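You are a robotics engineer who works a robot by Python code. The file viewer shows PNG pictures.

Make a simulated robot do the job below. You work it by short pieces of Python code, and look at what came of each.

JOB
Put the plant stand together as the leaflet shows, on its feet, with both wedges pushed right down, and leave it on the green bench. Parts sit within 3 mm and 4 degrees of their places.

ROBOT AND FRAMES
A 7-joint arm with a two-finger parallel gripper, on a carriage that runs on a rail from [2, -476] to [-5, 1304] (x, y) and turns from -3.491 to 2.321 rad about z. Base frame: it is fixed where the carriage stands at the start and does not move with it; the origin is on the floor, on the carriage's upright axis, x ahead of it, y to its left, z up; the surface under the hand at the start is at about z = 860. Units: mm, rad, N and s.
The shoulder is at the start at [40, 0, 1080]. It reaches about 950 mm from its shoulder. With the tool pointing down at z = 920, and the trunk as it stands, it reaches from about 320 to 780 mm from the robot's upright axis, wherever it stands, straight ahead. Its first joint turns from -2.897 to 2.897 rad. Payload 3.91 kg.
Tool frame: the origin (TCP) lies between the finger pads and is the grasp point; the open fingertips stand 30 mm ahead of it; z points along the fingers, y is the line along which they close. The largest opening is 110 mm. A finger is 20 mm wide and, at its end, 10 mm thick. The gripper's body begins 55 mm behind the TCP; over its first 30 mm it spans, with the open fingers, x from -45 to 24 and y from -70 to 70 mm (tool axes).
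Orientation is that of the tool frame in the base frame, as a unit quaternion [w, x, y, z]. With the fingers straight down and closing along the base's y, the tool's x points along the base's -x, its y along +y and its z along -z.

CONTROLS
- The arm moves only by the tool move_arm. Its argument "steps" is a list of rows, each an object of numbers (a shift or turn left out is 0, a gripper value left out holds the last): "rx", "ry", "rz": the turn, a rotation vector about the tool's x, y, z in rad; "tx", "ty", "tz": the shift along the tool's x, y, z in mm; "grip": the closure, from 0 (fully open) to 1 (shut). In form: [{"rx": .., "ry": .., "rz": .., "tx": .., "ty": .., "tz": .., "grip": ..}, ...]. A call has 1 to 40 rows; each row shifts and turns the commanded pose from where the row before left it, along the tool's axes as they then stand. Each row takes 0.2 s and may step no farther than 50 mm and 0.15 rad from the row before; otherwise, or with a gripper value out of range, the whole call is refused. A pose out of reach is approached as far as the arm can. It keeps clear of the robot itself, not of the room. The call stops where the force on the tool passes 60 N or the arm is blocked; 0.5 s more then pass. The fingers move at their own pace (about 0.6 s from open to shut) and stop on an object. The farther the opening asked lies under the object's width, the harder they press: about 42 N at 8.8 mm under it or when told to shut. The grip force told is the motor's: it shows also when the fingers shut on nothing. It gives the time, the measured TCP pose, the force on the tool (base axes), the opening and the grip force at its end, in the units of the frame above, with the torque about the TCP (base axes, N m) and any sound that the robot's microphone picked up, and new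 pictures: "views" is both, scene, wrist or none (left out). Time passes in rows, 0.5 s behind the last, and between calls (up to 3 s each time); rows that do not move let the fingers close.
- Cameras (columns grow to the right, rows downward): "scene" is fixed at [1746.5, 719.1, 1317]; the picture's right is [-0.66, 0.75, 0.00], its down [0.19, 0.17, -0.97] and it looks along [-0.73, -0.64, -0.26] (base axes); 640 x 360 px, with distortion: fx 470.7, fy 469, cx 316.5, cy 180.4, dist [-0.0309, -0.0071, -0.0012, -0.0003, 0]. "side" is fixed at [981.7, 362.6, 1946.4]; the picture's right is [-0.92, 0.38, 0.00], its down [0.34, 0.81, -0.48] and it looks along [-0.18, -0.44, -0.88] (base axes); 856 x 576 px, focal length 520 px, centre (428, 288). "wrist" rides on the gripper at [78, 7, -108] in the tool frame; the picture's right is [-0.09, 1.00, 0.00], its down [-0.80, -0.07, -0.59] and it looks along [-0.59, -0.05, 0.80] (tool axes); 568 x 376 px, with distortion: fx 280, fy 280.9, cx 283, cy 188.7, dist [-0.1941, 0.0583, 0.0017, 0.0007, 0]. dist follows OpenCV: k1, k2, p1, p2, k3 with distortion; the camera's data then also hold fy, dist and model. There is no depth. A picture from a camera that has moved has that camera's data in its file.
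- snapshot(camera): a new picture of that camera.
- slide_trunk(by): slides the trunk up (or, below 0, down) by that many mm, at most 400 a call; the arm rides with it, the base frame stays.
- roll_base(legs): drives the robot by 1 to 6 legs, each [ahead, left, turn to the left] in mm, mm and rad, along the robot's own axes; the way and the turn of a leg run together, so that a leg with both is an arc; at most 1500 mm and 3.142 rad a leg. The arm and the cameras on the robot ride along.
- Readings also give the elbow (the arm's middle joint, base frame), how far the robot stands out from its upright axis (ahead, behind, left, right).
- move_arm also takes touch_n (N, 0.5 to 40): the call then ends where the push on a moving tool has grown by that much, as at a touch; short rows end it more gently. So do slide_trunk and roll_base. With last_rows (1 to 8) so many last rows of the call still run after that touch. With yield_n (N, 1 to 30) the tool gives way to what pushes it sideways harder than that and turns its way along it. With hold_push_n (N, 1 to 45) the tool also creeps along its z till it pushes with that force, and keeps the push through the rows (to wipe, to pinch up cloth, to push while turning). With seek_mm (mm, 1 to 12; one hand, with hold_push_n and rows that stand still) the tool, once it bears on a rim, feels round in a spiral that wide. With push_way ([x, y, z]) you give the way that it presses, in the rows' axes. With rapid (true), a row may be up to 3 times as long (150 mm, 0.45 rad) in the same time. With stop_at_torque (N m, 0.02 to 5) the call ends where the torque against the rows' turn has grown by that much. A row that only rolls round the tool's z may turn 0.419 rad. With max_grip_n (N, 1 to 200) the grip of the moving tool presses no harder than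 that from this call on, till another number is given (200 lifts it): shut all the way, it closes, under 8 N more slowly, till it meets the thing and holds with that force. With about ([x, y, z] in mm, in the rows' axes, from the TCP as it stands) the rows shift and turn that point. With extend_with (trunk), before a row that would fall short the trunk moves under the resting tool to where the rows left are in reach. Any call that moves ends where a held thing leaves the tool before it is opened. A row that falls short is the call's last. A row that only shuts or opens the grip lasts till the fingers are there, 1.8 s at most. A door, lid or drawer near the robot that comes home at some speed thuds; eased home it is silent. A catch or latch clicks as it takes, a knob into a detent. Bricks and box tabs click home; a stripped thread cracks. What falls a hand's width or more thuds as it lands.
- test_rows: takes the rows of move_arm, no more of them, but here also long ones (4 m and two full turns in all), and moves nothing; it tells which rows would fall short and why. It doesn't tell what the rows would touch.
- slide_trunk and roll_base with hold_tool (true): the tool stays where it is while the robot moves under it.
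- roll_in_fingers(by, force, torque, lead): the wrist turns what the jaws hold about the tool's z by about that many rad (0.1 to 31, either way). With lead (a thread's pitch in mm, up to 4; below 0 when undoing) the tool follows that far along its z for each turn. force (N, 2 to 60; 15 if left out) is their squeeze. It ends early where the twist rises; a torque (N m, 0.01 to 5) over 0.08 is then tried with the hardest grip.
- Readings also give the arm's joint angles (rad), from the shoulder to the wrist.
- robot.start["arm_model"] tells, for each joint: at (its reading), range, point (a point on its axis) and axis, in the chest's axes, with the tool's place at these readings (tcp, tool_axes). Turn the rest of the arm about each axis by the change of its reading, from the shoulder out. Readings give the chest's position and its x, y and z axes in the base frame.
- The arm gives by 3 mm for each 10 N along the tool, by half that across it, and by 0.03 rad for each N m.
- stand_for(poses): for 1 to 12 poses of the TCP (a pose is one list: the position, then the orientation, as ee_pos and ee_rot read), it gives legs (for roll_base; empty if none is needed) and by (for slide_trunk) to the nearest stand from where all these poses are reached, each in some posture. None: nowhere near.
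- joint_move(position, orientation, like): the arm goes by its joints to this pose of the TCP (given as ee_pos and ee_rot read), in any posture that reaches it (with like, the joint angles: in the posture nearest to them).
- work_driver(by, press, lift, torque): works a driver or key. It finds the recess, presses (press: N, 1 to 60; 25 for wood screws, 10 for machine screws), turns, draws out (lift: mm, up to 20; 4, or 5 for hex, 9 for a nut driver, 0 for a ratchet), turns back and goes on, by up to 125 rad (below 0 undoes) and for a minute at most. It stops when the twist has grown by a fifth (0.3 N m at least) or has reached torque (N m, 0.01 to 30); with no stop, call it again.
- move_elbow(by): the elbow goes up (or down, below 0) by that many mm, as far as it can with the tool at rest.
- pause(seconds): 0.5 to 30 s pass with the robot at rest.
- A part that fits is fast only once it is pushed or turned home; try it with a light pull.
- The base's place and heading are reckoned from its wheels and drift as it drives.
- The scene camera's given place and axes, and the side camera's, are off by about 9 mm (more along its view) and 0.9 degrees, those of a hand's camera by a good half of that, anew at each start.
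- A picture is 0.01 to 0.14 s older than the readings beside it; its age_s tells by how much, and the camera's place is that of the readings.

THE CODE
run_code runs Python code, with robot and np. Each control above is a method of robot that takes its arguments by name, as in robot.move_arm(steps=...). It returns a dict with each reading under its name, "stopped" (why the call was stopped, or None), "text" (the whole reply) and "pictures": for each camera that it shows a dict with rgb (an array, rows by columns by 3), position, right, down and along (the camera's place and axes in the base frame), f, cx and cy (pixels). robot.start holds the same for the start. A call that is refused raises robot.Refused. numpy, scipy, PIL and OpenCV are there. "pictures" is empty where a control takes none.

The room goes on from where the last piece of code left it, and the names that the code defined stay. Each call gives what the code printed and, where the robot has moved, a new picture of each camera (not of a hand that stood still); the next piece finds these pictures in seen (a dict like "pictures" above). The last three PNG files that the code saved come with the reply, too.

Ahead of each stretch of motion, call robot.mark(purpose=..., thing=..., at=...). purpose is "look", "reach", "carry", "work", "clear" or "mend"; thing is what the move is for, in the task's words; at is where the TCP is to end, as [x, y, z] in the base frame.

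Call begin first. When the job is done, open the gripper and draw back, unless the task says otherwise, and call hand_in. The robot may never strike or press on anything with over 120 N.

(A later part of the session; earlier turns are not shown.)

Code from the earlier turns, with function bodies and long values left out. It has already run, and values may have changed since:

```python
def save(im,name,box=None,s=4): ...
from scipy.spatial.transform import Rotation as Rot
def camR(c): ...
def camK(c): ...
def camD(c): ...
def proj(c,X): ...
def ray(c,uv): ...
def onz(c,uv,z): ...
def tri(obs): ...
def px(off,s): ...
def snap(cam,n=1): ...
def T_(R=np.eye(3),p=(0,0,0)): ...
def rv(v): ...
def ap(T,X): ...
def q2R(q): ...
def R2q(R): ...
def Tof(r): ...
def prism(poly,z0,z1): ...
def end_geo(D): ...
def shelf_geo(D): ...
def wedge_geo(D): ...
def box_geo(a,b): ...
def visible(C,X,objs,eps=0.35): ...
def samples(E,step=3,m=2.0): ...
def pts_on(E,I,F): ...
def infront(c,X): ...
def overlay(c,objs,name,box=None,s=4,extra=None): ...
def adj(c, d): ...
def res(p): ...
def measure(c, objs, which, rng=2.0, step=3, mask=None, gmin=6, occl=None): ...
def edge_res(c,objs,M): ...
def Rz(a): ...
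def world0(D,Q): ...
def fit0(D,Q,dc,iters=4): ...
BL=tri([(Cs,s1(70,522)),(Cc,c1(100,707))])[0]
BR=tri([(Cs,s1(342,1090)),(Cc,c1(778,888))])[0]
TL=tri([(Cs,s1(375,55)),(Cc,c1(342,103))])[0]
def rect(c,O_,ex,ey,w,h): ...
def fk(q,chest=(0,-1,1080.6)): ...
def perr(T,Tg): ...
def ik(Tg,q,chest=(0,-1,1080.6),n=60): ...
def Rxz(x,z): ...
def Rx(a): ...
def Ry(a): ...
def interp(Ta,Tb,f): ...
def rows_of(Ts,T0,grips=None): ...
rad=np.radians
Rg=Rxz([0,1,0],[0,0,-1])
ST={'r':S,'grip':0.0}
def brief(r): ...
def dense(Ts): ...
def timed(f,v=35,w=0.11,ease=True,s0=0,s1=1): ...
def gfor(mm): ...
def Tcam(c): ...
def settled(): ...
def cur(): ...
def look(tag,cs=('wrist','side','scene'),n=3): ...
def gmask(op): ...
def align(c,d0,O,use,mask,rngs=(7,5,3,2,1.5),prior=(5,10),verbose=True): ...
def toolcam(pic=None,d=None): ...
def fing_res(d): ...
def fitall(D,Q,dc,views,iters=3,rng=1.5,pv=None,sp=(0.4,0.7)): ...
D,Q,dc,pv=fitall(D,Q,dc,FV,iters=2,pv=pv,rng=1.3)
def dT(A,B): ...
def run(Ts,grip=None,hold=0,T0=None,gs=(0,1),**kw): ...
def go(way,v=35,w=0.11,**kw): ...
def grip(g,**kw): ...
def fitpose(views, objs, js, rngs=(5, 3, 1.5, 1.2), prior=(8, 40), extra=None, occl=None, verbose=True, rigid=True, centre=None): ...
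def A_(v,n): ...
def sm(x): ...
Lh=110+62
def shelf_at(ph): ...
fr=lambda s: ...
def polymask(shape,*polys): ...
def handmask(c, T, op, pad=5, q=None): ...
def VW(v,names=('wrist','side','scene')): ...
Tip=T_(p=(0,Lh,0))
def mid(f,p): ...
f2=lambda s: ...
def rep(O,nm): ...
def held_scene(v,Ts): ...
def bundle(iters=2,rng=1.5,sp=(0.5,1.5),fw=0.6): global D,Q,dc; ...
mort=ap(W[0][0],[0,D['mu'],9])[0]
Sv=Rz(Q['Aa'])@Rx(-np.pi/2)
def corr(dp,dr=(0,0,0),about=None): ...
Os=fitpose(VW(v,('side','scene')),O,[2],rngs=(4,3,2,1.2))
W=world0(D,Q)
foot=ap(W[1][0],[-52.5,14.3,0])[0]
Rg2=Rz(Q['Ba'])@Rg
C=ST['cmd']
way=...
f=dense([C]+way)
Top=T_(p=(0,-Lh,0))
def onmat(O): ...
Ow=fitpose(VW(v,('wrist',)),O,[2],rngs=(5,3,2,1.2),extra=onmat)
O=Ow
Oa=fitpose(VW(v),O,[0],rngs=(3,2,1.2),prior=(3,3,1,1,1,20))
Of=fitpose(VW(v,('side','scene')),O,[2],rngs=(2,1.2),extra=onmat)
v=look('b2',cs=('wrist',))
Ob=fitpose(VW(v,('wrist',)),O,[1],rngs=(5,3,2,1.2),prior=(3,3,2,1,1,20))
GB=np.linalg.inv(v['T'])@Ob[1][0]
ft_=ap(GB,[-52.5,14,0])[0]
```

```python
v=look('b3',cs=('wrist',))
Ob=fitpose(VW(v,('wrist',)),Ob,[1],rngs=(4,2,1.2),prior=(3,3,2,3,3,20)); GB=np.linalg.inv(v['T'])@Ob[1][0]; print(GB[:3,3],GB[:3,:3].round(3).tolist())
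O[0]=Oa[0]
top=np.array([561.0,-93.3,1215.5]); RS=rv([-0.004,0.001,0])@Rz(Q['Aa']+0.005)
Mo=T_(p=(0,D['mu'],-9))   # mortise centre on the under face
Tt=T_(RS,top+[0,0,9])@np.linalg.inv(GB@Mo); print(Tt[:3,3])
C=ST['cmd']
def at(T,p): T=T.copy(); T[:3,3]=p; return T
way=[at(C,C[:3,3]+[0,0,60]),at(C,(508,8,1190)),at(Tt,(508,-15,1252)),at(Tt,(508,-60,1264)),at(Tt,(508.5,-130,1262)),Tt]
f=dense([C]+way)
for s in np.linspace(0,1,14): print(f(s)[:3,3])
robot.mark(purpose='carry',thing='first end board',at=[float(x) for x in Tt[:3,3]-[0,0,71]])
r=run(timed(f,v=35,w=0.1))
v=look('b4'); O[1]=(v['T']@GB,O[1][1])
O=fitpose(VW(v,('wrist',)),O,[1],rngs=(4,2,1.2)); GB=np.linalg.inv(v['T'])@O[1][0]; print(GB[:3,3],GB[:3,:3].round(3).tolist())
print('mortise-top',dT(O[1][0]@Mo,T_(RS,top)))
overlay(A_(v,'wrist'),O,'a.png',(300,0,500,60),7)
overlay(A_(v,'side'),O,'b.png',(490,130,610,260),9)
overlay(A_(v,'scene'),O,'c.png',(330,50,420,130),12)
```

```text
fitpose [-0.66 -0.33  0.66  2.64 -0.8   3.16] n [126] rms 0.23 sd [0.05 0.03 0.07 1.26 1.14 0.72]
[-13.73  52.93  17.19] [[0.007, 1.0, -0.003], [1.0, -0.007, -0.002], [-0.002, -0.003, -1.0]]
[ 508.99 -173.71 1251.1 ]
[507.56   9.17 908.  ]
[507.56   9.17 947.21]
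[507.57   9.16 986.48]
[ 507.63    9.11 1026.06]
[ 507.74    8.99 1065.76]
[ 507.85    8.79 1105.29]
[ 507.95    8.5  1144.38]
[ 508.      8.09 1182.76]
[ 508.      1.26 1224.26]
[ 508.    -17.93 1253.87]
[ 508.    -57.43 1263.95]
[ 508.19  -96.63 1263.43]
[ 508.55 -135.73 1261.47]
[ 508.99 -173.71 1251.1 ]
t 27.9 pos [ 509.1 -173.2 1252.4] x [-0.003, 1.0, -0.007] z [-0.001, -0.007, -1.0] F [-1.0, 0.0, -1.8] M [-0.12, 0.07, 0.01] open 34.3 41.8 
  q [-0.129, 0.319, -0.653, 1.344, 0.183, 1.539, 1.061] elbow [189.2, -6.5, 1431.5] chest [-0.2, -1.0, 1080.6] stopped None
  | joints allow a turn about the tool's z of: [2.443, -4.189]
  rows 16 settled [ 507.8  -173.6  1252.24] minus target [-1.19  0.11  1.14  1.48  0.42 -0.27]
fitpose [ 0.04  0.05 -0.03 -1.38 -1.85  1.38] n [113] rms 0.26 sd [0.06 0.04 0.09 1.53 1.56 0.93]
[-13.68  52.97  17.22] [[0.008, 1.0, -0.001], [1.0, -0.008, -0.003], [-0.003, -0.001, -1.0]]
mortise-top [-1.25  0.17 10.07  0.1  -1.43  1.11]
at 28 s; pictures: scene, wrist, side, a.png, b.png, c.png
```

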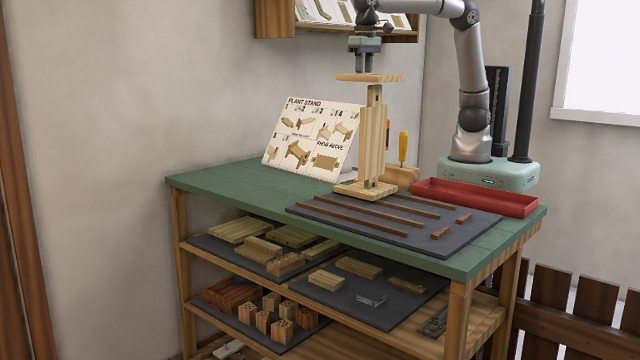

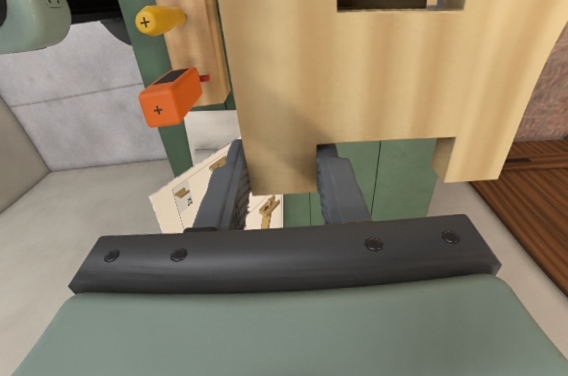

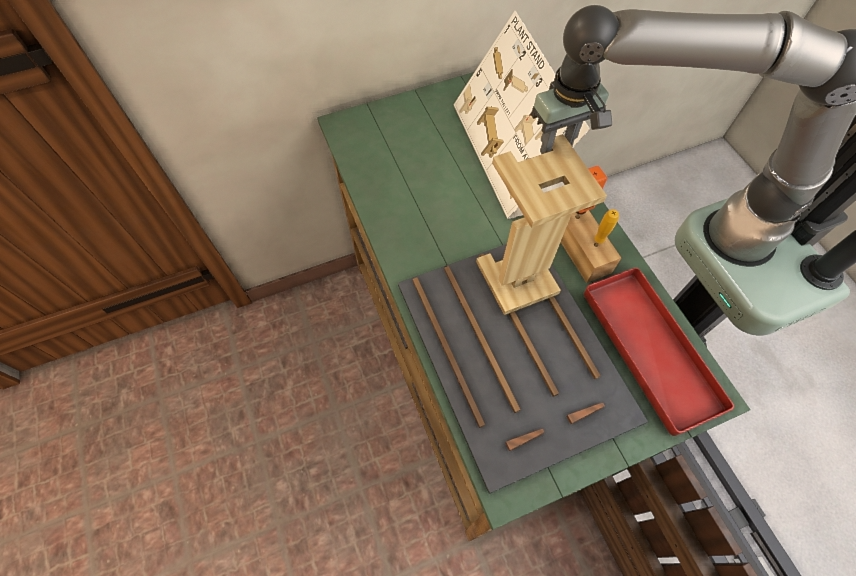

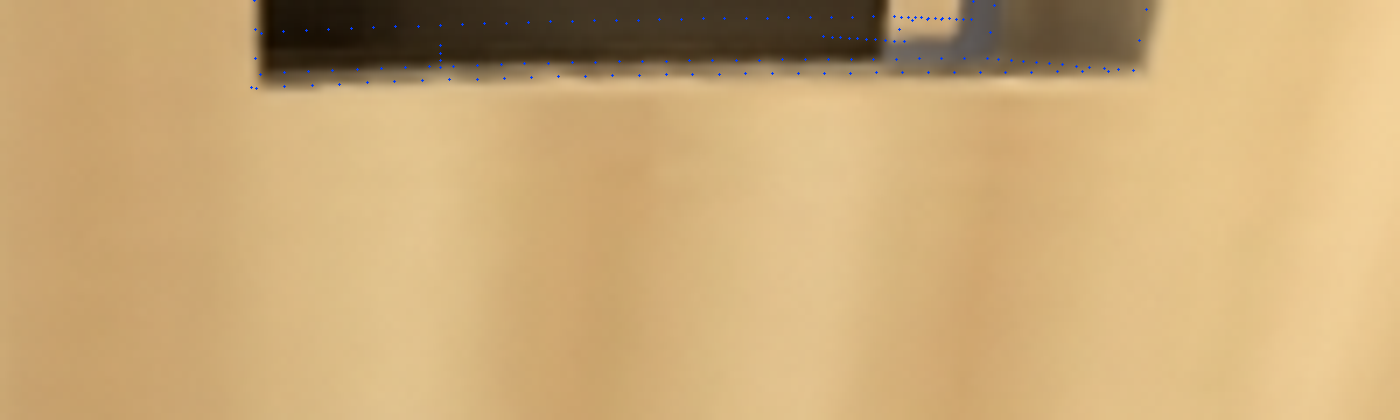

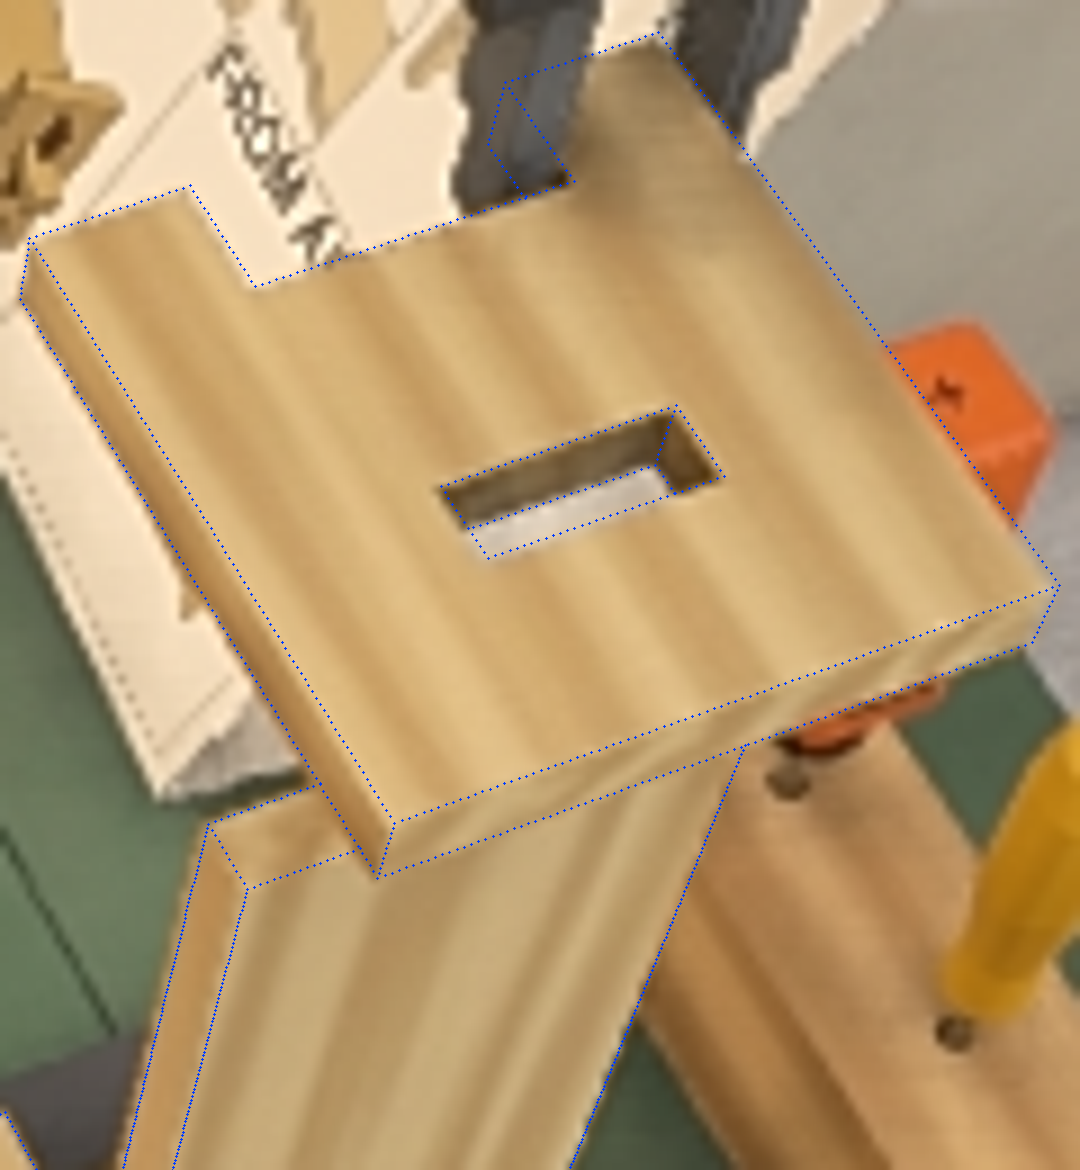

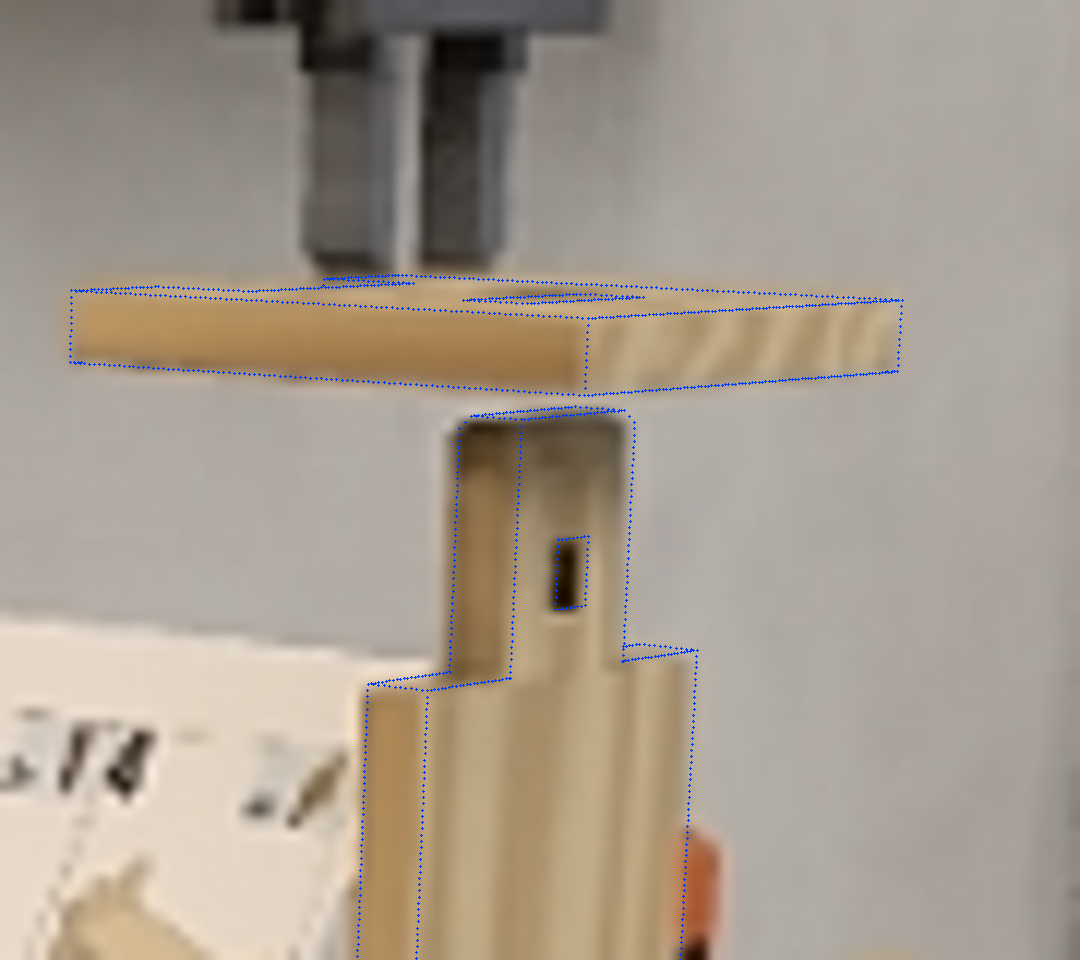

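```python
Of=fitpose(VW(v,('side','scene')),O,[1],rngs=(2,1.2)); Of=fitpose(VW(v,('side','scene')),Of,[2],rngs=(2,1.2),extra=onmat)
print('fixed: mortise',(Of[1][0]@Mo)[:3,3],'top',(Of[2][0]@Top)[:3,3], Rot.from_matrix(Of[1][0][:3,:3]@(Of[2][0][:3,:3]@Rx(np.pi/2)).T).as_rotvec()*1e3)
c=A_(v,'wrist'); k=px((300,0),7)
print('tenon corner by wrist',onz(c,[k(885,60),k(885,5)],1213),'mortise',(O[1][0]@Mo)[:3,3])
save((255*(c['f32']/255)**0.6).astype(np.uint8),'a.png',(330,0,475,20),10)
```

```text
fitpose [ 0.58  0.06  0.08 -5.78  5.65 -3.31] n [267, 67] rms 0.18 sd [0.17 0.13 0.26 1.93 1.78 1.45]
fitpose [ 1.25  0.01 -0.96  7.72 -2.63 -9.57] n [214, 263] rms 0.21 sd [0.21 0.2  0.36 1.5  1.8  1.31]
fixed: mortise [ 560.58  -93.12 1225.11] top [ 561.28  -94.2  1215.24] [-7.45  3.26  5.29]
tenon corner by wrist [[ 584.23 -102.73 1213.  ]
 [ 583.72  -99.18 1213.  ]] mortise [ 559.75  -93.13 1225.57]
at 28 s; pictures: a.png
```

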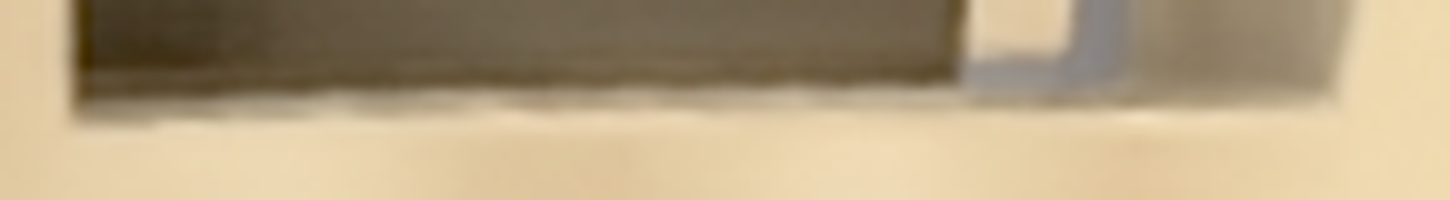

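```python
T1=corr((0.3,-0.8,-3))
Ts=[T_(p=(0,0,-d))@T1 for d in (0,4,7,10,14,19,24,29,34,39,44,49,54,59,63,66,68.5,70.5)]
r=run(Ts,touch_n=3.5)
v=look('b5'); O[1]=(v['T']@GB,O[1][1])
O=fitpose(VW(v,('wrist',)),O,[1],rngs=(4,2,1.2)); GB2=np.linalg.inv(v['T'])@O[1][0]; print(GB2[:3,3],GB2[:3,:3].round(3).tolist())
print('mortise-top',dT(O[1][0]@Mo,T_(RS,top)))
overlay(A_(v,'side'),O,'b.png',(480,150,610,320),7)
overlay(A_(v,'scene'),O,'c.png',(320,65,420,210),7)
```

```text
t 31.8 pos [ 508.  -174.1 1178.4] x [-0.003, 1.0, -0.001] z [0.004, -0.001, -1.0] F [0.7, -1.4, 0.4] M [0.02, -0.11, -0.06] open 34.3 41.7 
  q [-0.164, 0.333, -0.675, 1.541, 0.209, 1.337, 1.037] elbow [190.9, 3.0, 1432.3] chest [-0.3, -1.1, 1080.7] stopped None
  | joints allow a turn about the tool's z of: [2.618, -4.189]
  rows 18 settled [ 507.87 -174.25 1178.88] minus target [-1.42  0.26  1.27  5.5  -6.4  -2.34]
fitpose [-0.36  0.6   0.91 -6.18  9.83 -7.47] n [98] rms 0.11 sd [0.07 0.09 0.16 1.63 2.13 1.42]
[-13.08  52.62  16.31] [[0.001, 1.0, 0.005], [1.0, -0.001, 0.006], [0.006, 0.005, -1.0]]
mortise-top [ -0.58   0.06 -62.28  -2.1    1.56  -8.44]
at 32 s; pictures: scene, wrist, side, b.png, c.png
```

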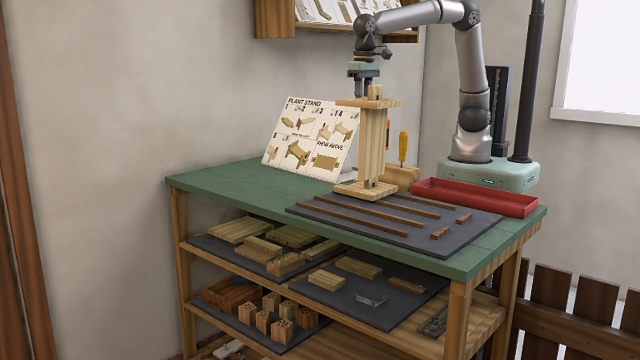

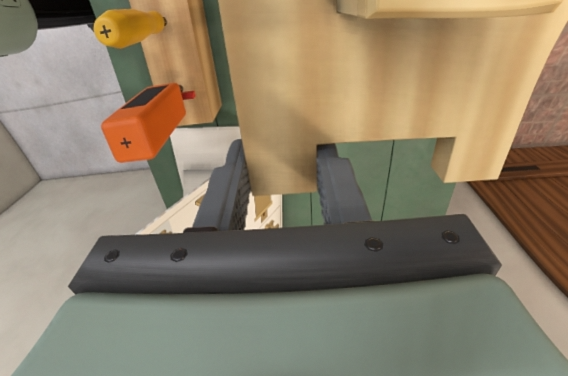

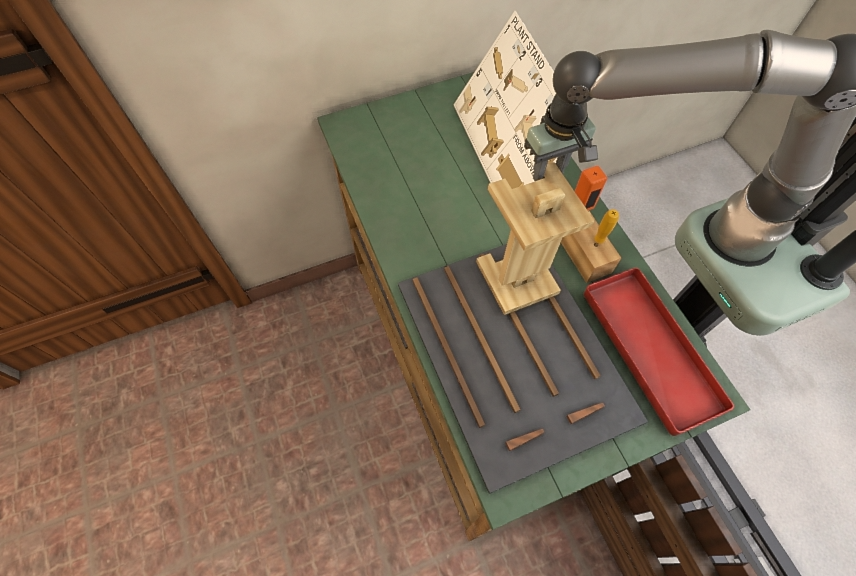

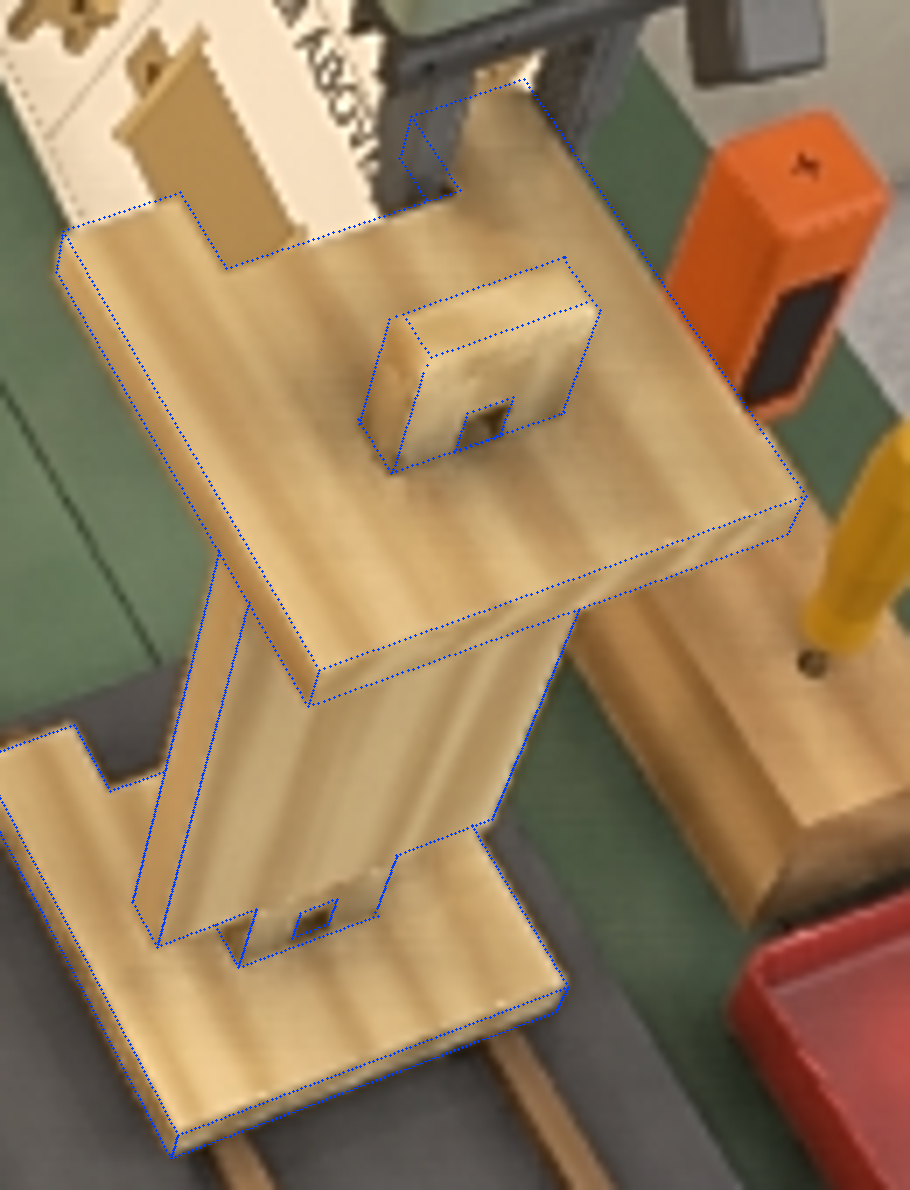

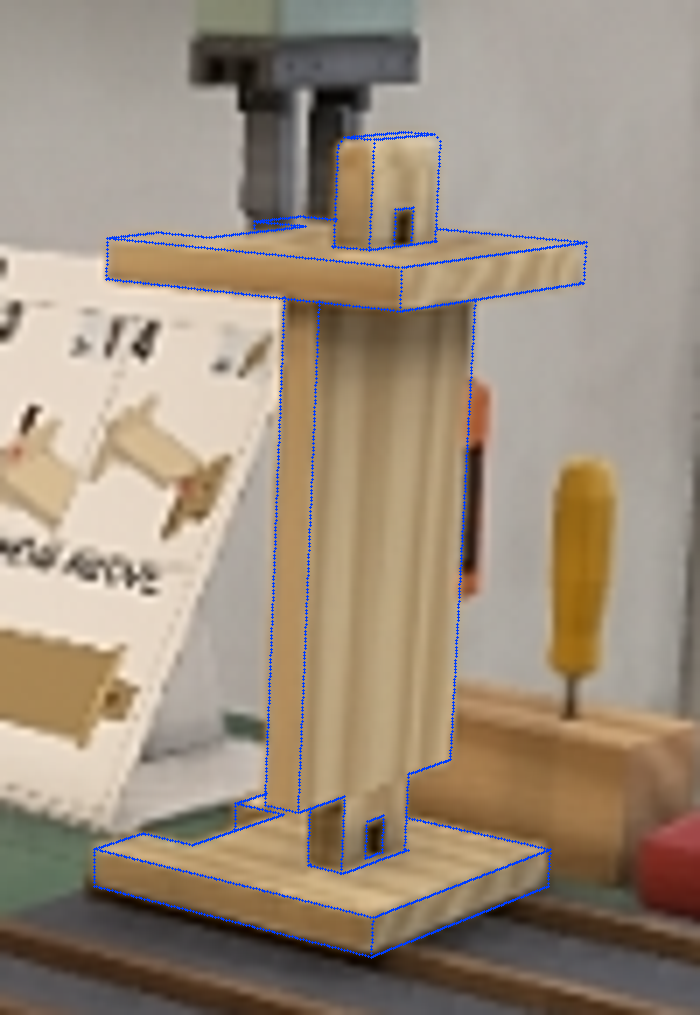

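```python
def boxpts(a,b,st=8):
    g=[np.linspace(a[i],b[i],max(2,int(np.ceil((b[i]-a[i])/st))+1)) for i in range(3)]
    X=np.stack(np.meshgrid(*g,indexing='ij'),-1).reshape(-1,3); return X[((X==np.array(a))|(X==np.array(b))).any(1)]
def handpts(op):
    F=np.vstack([boxpts((-10,op/2,8),(10,op/2+11,30),5),boxpts((-10,op/2,-55),(10,op/2+19,8),6)])
    return {'fingers':np.vstack([F,F*[1,-1,1]]),'body':np.vstack([boxpts((-45,-70,-85),(24,70,-55)),boxpts((-45,-66,-135),(35,66,-85),12),boxpts((-42,-42,-250),(42,42,-135),14)]),'cam':boxpts((45,-16,-150),(106,30,-92))}
ex=(BR-BL)/np.linalg.norm(BR-BL); ey=(TL-BL)-ex*((TL-BL)@ex); Lf=np.linalg.norm(ey); ey/=Lf
ENV={'leaflet':(T_(np.c_[ex,ey,np.cross(ex,ey)],BL+[0,-2,5]),box_geo((-3,0,-5),(np.linalg.norm(BR-BL)+3,Lf+3,3))),
 'block':(T_(),box_geo((330,-245,860),(408,-45,930))),'drv1':(T_(),box_geo((340,-218,930),(394,-165,1082))),'drv2':(T_(),box_geo((349,-117,930),(381,-85,1053))),
 'tray':(T_(),box_geo((290,-25,860),(445,345,897))),'mat':(T_(),box_geo((460,-214,860),(824,290,871))),'bench':(T_(),box_geo((240,-815,800),(845,350,861))),
 'battens':(T_(),(None,[(np.array([x-6.5,-206,871]),np.array([x+6.5,168,883.5])) for x in(510.5,611,700,780)]))}
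def dist(X,obj):
    T,(E,B)=obj; x=ap(np.linalg.inv(T),X); m=1e9
    for a,b in B:
        d=np.maximum(a-x,x-b); m=min(m,(np.linalg.norm(np.maximum(d,0),axis=1)+np.minimum(d.max(1),0)).min())
    return m
def check(Ts,op,objs,arm=True,show=45,q=None):
    ops=np.broadcast_to(op,len(Ts)); best={}; q=np.array(ST['r']['joint angles'] if q is None else q); ch=ST['r']['chest position']; far=0
    for k,(T,o_) in enumerate(zip(Ts,ops)):
        H={n:(ap(T,X),0) for n,X in handpts(o_).items()}
        if arm:
            q,e=ik(T,q,ch,n=8); ps=fk(q,ch)[1]; far=max(far,np.linalg.norm(ap(T,[0,0,-205])[0]-ps[1]))
            H['arm']=(np.vstack([np.linspace(ps[1],ps[3],20),np.linspace(ps[3],ps[5],20)]),52)
        for n,(X,r_) in H.items():
            for m,ob in objs.items():
                d=dist(X,ob)-r_
                if d<best.get((n,m),(1e9,))[0]: best[(n,m)]=(round(d,1),k)
    print({f'{a}-{b}':(float(v[0]),v[1]) for (a,b),v in best.items() if v[0]<show},'of',len(Ts),'reach',round(far),'q',q); return q
O=fitpose(VW(v,('side','scene')),O,[0],rngs=(3,2,1.2),prior=(3,3,0.5,1,1,20))
O=fitpose(VW(v,('side','scene')),O,[2],rngs=(2,1.2),extra=onmat)
psi=rad(20)
# tool pose in an end's own frame for the top-edge pinch (end frame: x across, y up, z through)
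def pinch(psi,depth=36,side=1):
    z=np.array([np.sin(psi)*side,-np.cos(psi),0]); x=np.array([-np.cos(psi)*side,-np.sin(psi),0]); R=Rxz(x,z)
    return T_(R,np.array([6*side,D['H']-depth,0])-30*z)
PE=pinch(psi); Tp=O[1][0]@PE; print(Tp[:3,3],Tp[:3,:3].round(2).tolist())
C=ST['cmd']; Tpre=Tp@T_(p=(0,0,-58))
def midp(A,B,f,p): return at(interp(A,B,f),p)
way=[at(C,C[:3,3]+[0,0,42]),midp(C,Tpre,0.18,(492,-135,1258)),midp(C,Tpre,0.55,(495,-45,1250)),midp(C,Tpre,0.88,(520,12,1200)),Tpre]
f=dense([C]+way); Ts=timed(f,v=35,w=0.13)
parts=lambda O:{n:o for n,o in zip(['A','B','shelf','w1','w2'],O)}
qq=check([f(s) for s in np.linspace(0,1,50)],56,{**ENV,**parts(O)}); print(len(Ts))
check([interp(Tpre,Tp,s) for s in np.linspace(0,1,5)],50,{**ENV,**parts(O)},q=qq)
print(robot.test_rows(steps=rows_of(Ts+[Tp],C))['text'])
```

```text
fitpose [ 0.64 -1.01  0.57  0.86  2.49  1.92] n [222, 200] rms 0.13 sd [0.15 0.1  0.17 1.17 1.61 1.46]
fitpose [ 1.39  0.92 -0.87  0.94 -1.45 -4.15] n [183, 215] rms 0.29 sd [0.25 0.23 0.39 1.24 1.52 1.63]
[ 556.13  -45.3  1161.94] [[-0.94, -0.0, 0.34], [-0.34, -0.01, -0.94], [0.0, -1.0, 0.0]]
{'fingers-B': (5.0, 0), 'fingers-shelf': (14.0, 21)} of 50 reach 616 q [-0.45  0.46 -0.01  1.95 -1.5   1.63  0.84]
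21
{'fingers-B': (16.3, 2), 'fingers-shelf': (6.7, 4), 'body-B': (35.7, 4)} of 5 reach 479 q [-0.34  0.46 -0.02  1.95 -1.59  1.55  0.84]
every row is in reach
at 32 s; pictures: scene, wrist, side
```

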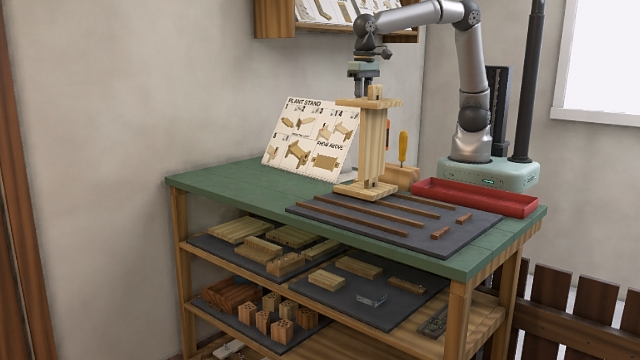

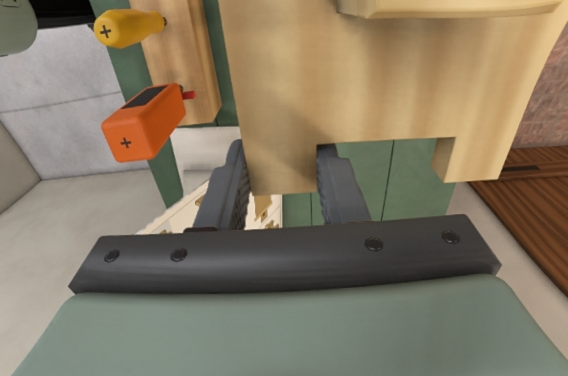

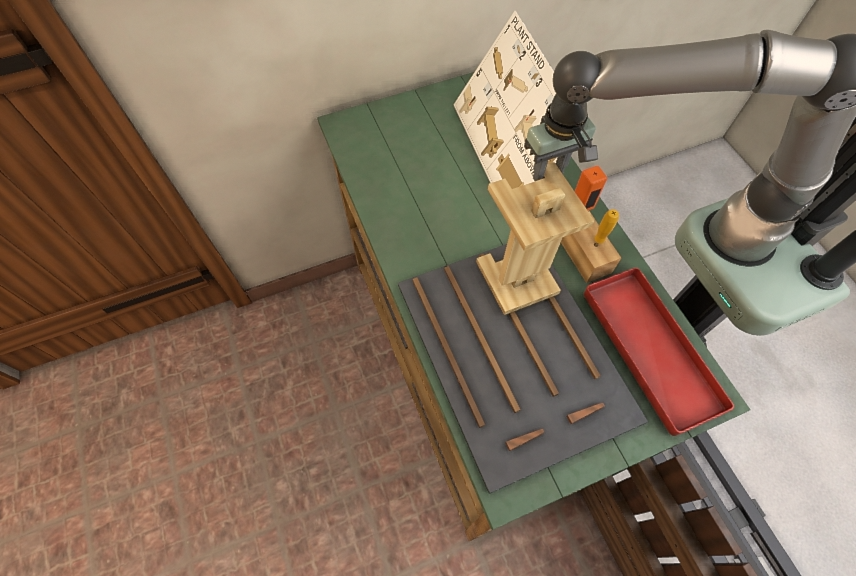

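```python
robot.mark(purpose='clear',thing='first end board',at=[508,-174,1222])
r=grip(gfor(54))
v=look('b6')
O2=fitpose(VW(v,('wrist',)),O,[1],rngs=(7,5,3,2,1.2)); print('mortise-top',dT(O2[1][0]@Mo,T_(RS,top)))
G_=np.linalg.inv(v['T'])@O2[1][0]; print('notch corner in tool',ap(G_,[[-35,28,9],[-70,0,9]]))
```

```text
t 32.4 pos [ 507.6 -174.  1177.3] x [-0.003, 1.0, -0.008] z [-0.003, -0.008, -1.0] F [0.1, 0.0, -0.1] M [0.02, 0.01, 0.01] open 54.3 0.0 
  q [-0.168, 0.337, -0.675, 1.539, 0.204, 1.339, 1.042] elbow [195.8, -0.0, 1430.2] chest [-0.3, -1.0, 1080.6] stopped None
  | mean force: [0.42, -0.76, 0.28]
  | joints allow a turn about the tool's z of: [2.618, -4.189]
fitpose [ 0.45 -0.23 -5.14 48.58 -1.34  0.76] n [114] rms 0.19 sd [0.04 0.07 0.1  1.5  1.61 0.9 ]
mortise-top [ -0.19   0.19 -62.85  46.48   0.42  -7.64]
notch corner in tool [[ 12.33  17.66   8.93]
 [-15.71 -17.27  10.37]]
at 33 s; pictures: scene, wrist, side
```

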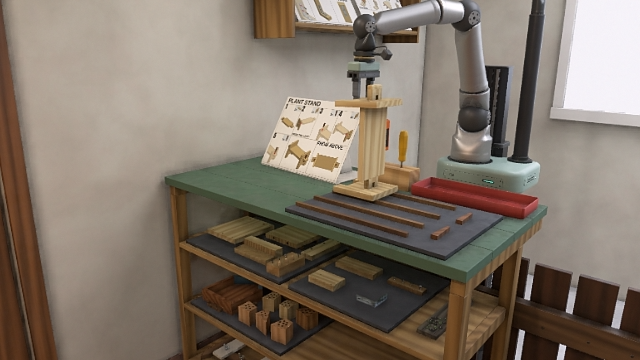

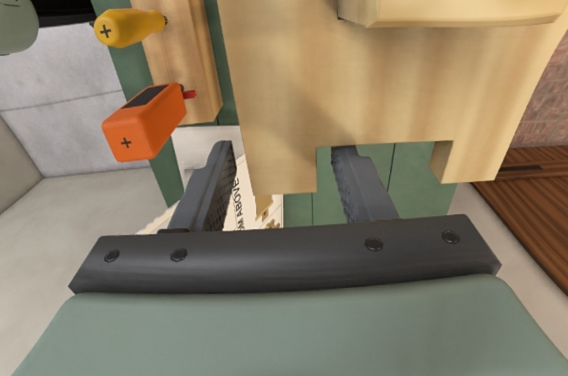

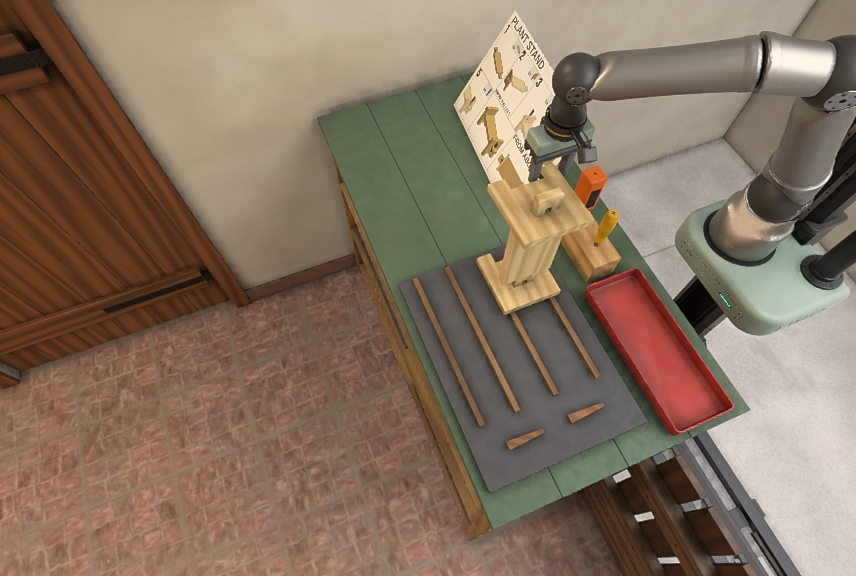

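```python
C=ST['cmd']
way=[at(C,C[:3,3]+[0,-3,42]),midp(C,Tpre,0.18,(490,-138,1258)),midp(C,Tpre,0.55,(492,-45,1252)),midp(C,Tpre,0.88,(518,14,1202)),Tpre]
f=dense([C]+way); check([f(s) for s in np.linspace(0,1,50)],54,{**ENV,**parts(O2)})
robot.mark(purpose='reach',thing='first end board (top edge), to tip the stand onto its feet',at=[556,-45,1162])
r=run(timed(f,v=35,w=0.13),grip=gfor(46),gs=(0.4,0.9))
v=look('c1')
O2=fitpose(VW(v),O2,[1],rngs=(4,3,2,1.2)); print('mortise-top',dT(O2[1][0]@Mo,T_(RS,top)))
O2=fitpose(VW(v),O2,[2],rngs=(3,2,1.2),extra=onmat); print('top',(O2[2][0]@Top)[:3,3],dT(O2[2][0]@Tip,T_(Sv,mort)))
overlay(A_(v,'wrist'),O2,'a.png',None,2.5)
```

```text
{'fingers-B': (4.5, 0), 'fingers-shelf': (17.3, 20)} of 50 reach 616 q [-0.45  0.46 -0.01  1.95 -1.5   1.63  0.84]
t 37.5 pos [ 535.2    9.  1161.2] x [-0.94, -0.341, 0.008] z [0.341, -0.94, 0.003] F [0.6, 0.2, 0.6] M [-0.02, 0.01, -0.04] open 45.3 0.1 
  q [-0.846, 0.511, -0.499, 1.953, -1.374, 1.435, 0.813] elbow [196.4, 151.2, 1396.3] chest [0.4, 0.7, 1080.1] stopped None
  | joints allow a turn about the tool's z of: [2.094, -3.84]
  rows 21 settled [ 535.51   11.01 1160.57] minus target [-0.71  1.82 -1.09  1.88  0.51 -3.15]
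fitpose [ 1.06 -0.61  0.79  5.01 -1.72 -0.01] n [122, 244, 108] rms 0.27 sd [0.12 0.08 0.15 1.03 0.62 1.1 ]
mortise-top [  0.88  -0.41 -61.58  51.5   -1.28  -7.61]
fitpose [ 0.6  -0.6   0.67  8.57 -3.14  3.69] n [218, 198, 243] rms 0.21 sd [0.04 0.05 0.08 0.58 0.46 0.95]
top [ 561.67  -94.19 1216.  ] [  0.81   0.69 -29.17  -0.43   0.02   6.63]
at 37 s; pictures: scene, wrist, side, a.png
```

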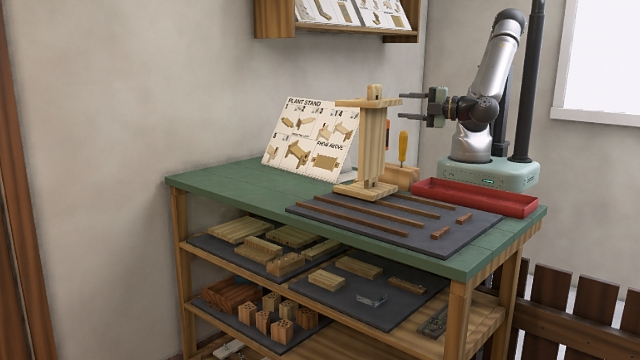

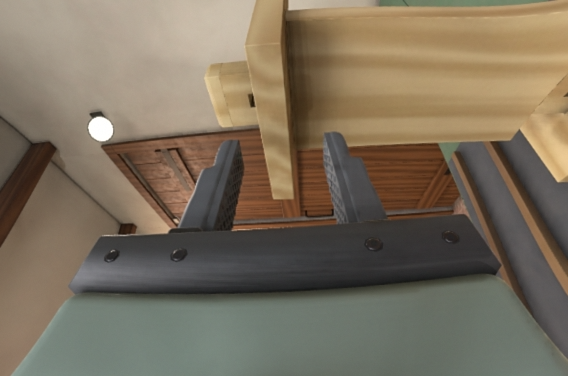

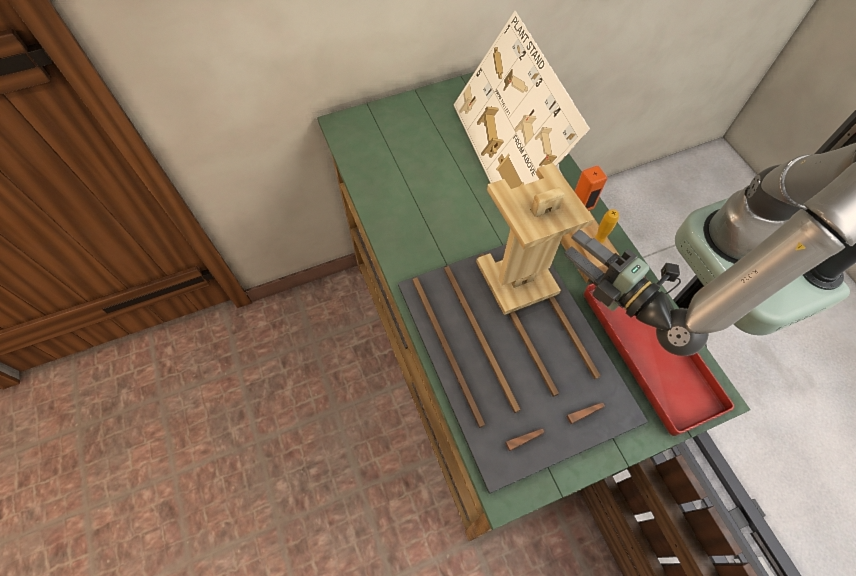

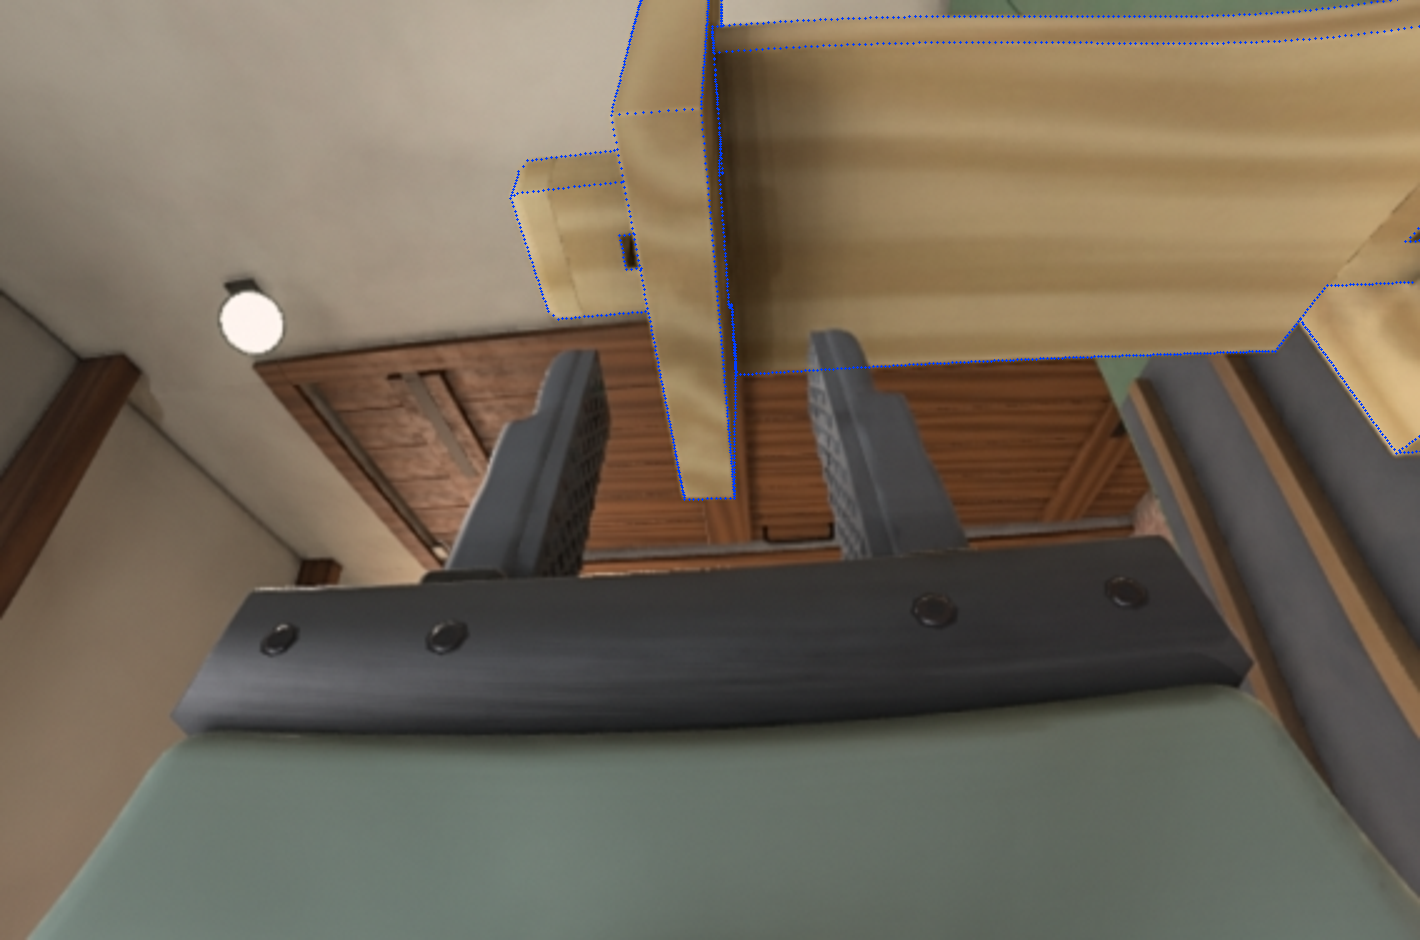

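```python
Esq=T_(Rz(Q['Aa']+0.003),(561.6,-94.0,1162.8))@T_(p=(0,-D['mu'],0))
Tp=Esq@PE; print(Tp[:3,3])
r=go([Tp],v=20,grip=gfor(34))
r=grip(1.0)
v=look('c2')
O3=list(O2); O3[1]=(Esq,O2[1][1])
O3=fitpose(VW(v),O3,[1],rngs=(4,3,2,1.2)); print('mortise-top',dT(O3[1][0]@Mo,T_(RS,top)))
O3=fitpose(VW(v),O3,[2],rngs=(3,2,1.2),extra=onmat); print('top',(O3[2][0]@Top)[:3,3],dT(O3[2][0]@Tip,T_(Sv,mort)))
O3=fitpose(VW(v,('side','scene')),O3,[0],rngs=(2,1.2),prior=(3,3,1,5,5,20)); print('A',O3[0][0][:3,3])
overlay(A_(v,'wrist'),O3,'a.png',None,2.5)
```

```text
[ 556.97  -46.14 1162.8 ]
t 38.9 pos [ 556.5  -46.5 1163.9] x [-0.938, -0.347, -0.001] z [0.347, -0.938, 0.0] F [0.3, -0.7, 0.1] M [-0.03, 0.01, -0.02] open 33.6 0.0 
  q [-0.757, 0.508, -0.543, 1.962, -1.459, 1.328, 0.833] elbow [208.8, 133.7, 1396.4] chest [0.5, 0.6, 1080.0] stopped None
  | joints allow a turn about the tool's z of: [2.094, -3.84]
  rows 5 settled [ 554.88  -46.12 1163.76] minus target [-2.09  0.02  0.96  2.15 -2.85 -6.72]
t 39.4 pos [ 556.4  -46.2 1163.8] x [-0.938, -0.347, -0.001] z [0.347, -0.938, 0.0] F [0.6, 0.7, -0.4] M [0.08, 0.02, 0.0] open 17.3 42.7 
  q [-0.757, 0.508, -0.543, 1.962, -1.457, 1.328, 0.833] elbow [208.8, 133.7, 1396.4] chest [0.5, 0.7, 1080.0] stopped None
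  | mean force: [-0.19, 0.34, 0.2]
  | joints allow a turn about the tool's z of: [2.094, -3.84]
fitpose [-0.31 -0.89 -1.13  7.93  9.36 -1.52] n [27, 215, 65] rms 0.26 sd [0.14 0.12 0.19 1.49 1.03 1.14]
mortise-top [  0.35  -1.52 -62.08  11.92   8.36  -3.55]
fitpose [ -1.17  -1.39   0.14   1.33  -1.28 -10.97] n [159, 190, 230] rms 0.22 sd [0.04 0.06 0.08 0.59 0.57 0.99]
top [ 560.28  -95.81 1216.14] [ -0.14  -0.48 -29.03   0.9   -1.26  -4.34]
fitpose [-0.12 -0.02  0.01  0.37  2.42 -1.33] n [211, 201] rms 0.12 sd [0.16 0.1  0.21 1.73 1.68 1.52]
A [ 561.2  -189.1   892.34]
at 39 s; pictures: scene, wrist, side, a.png
```

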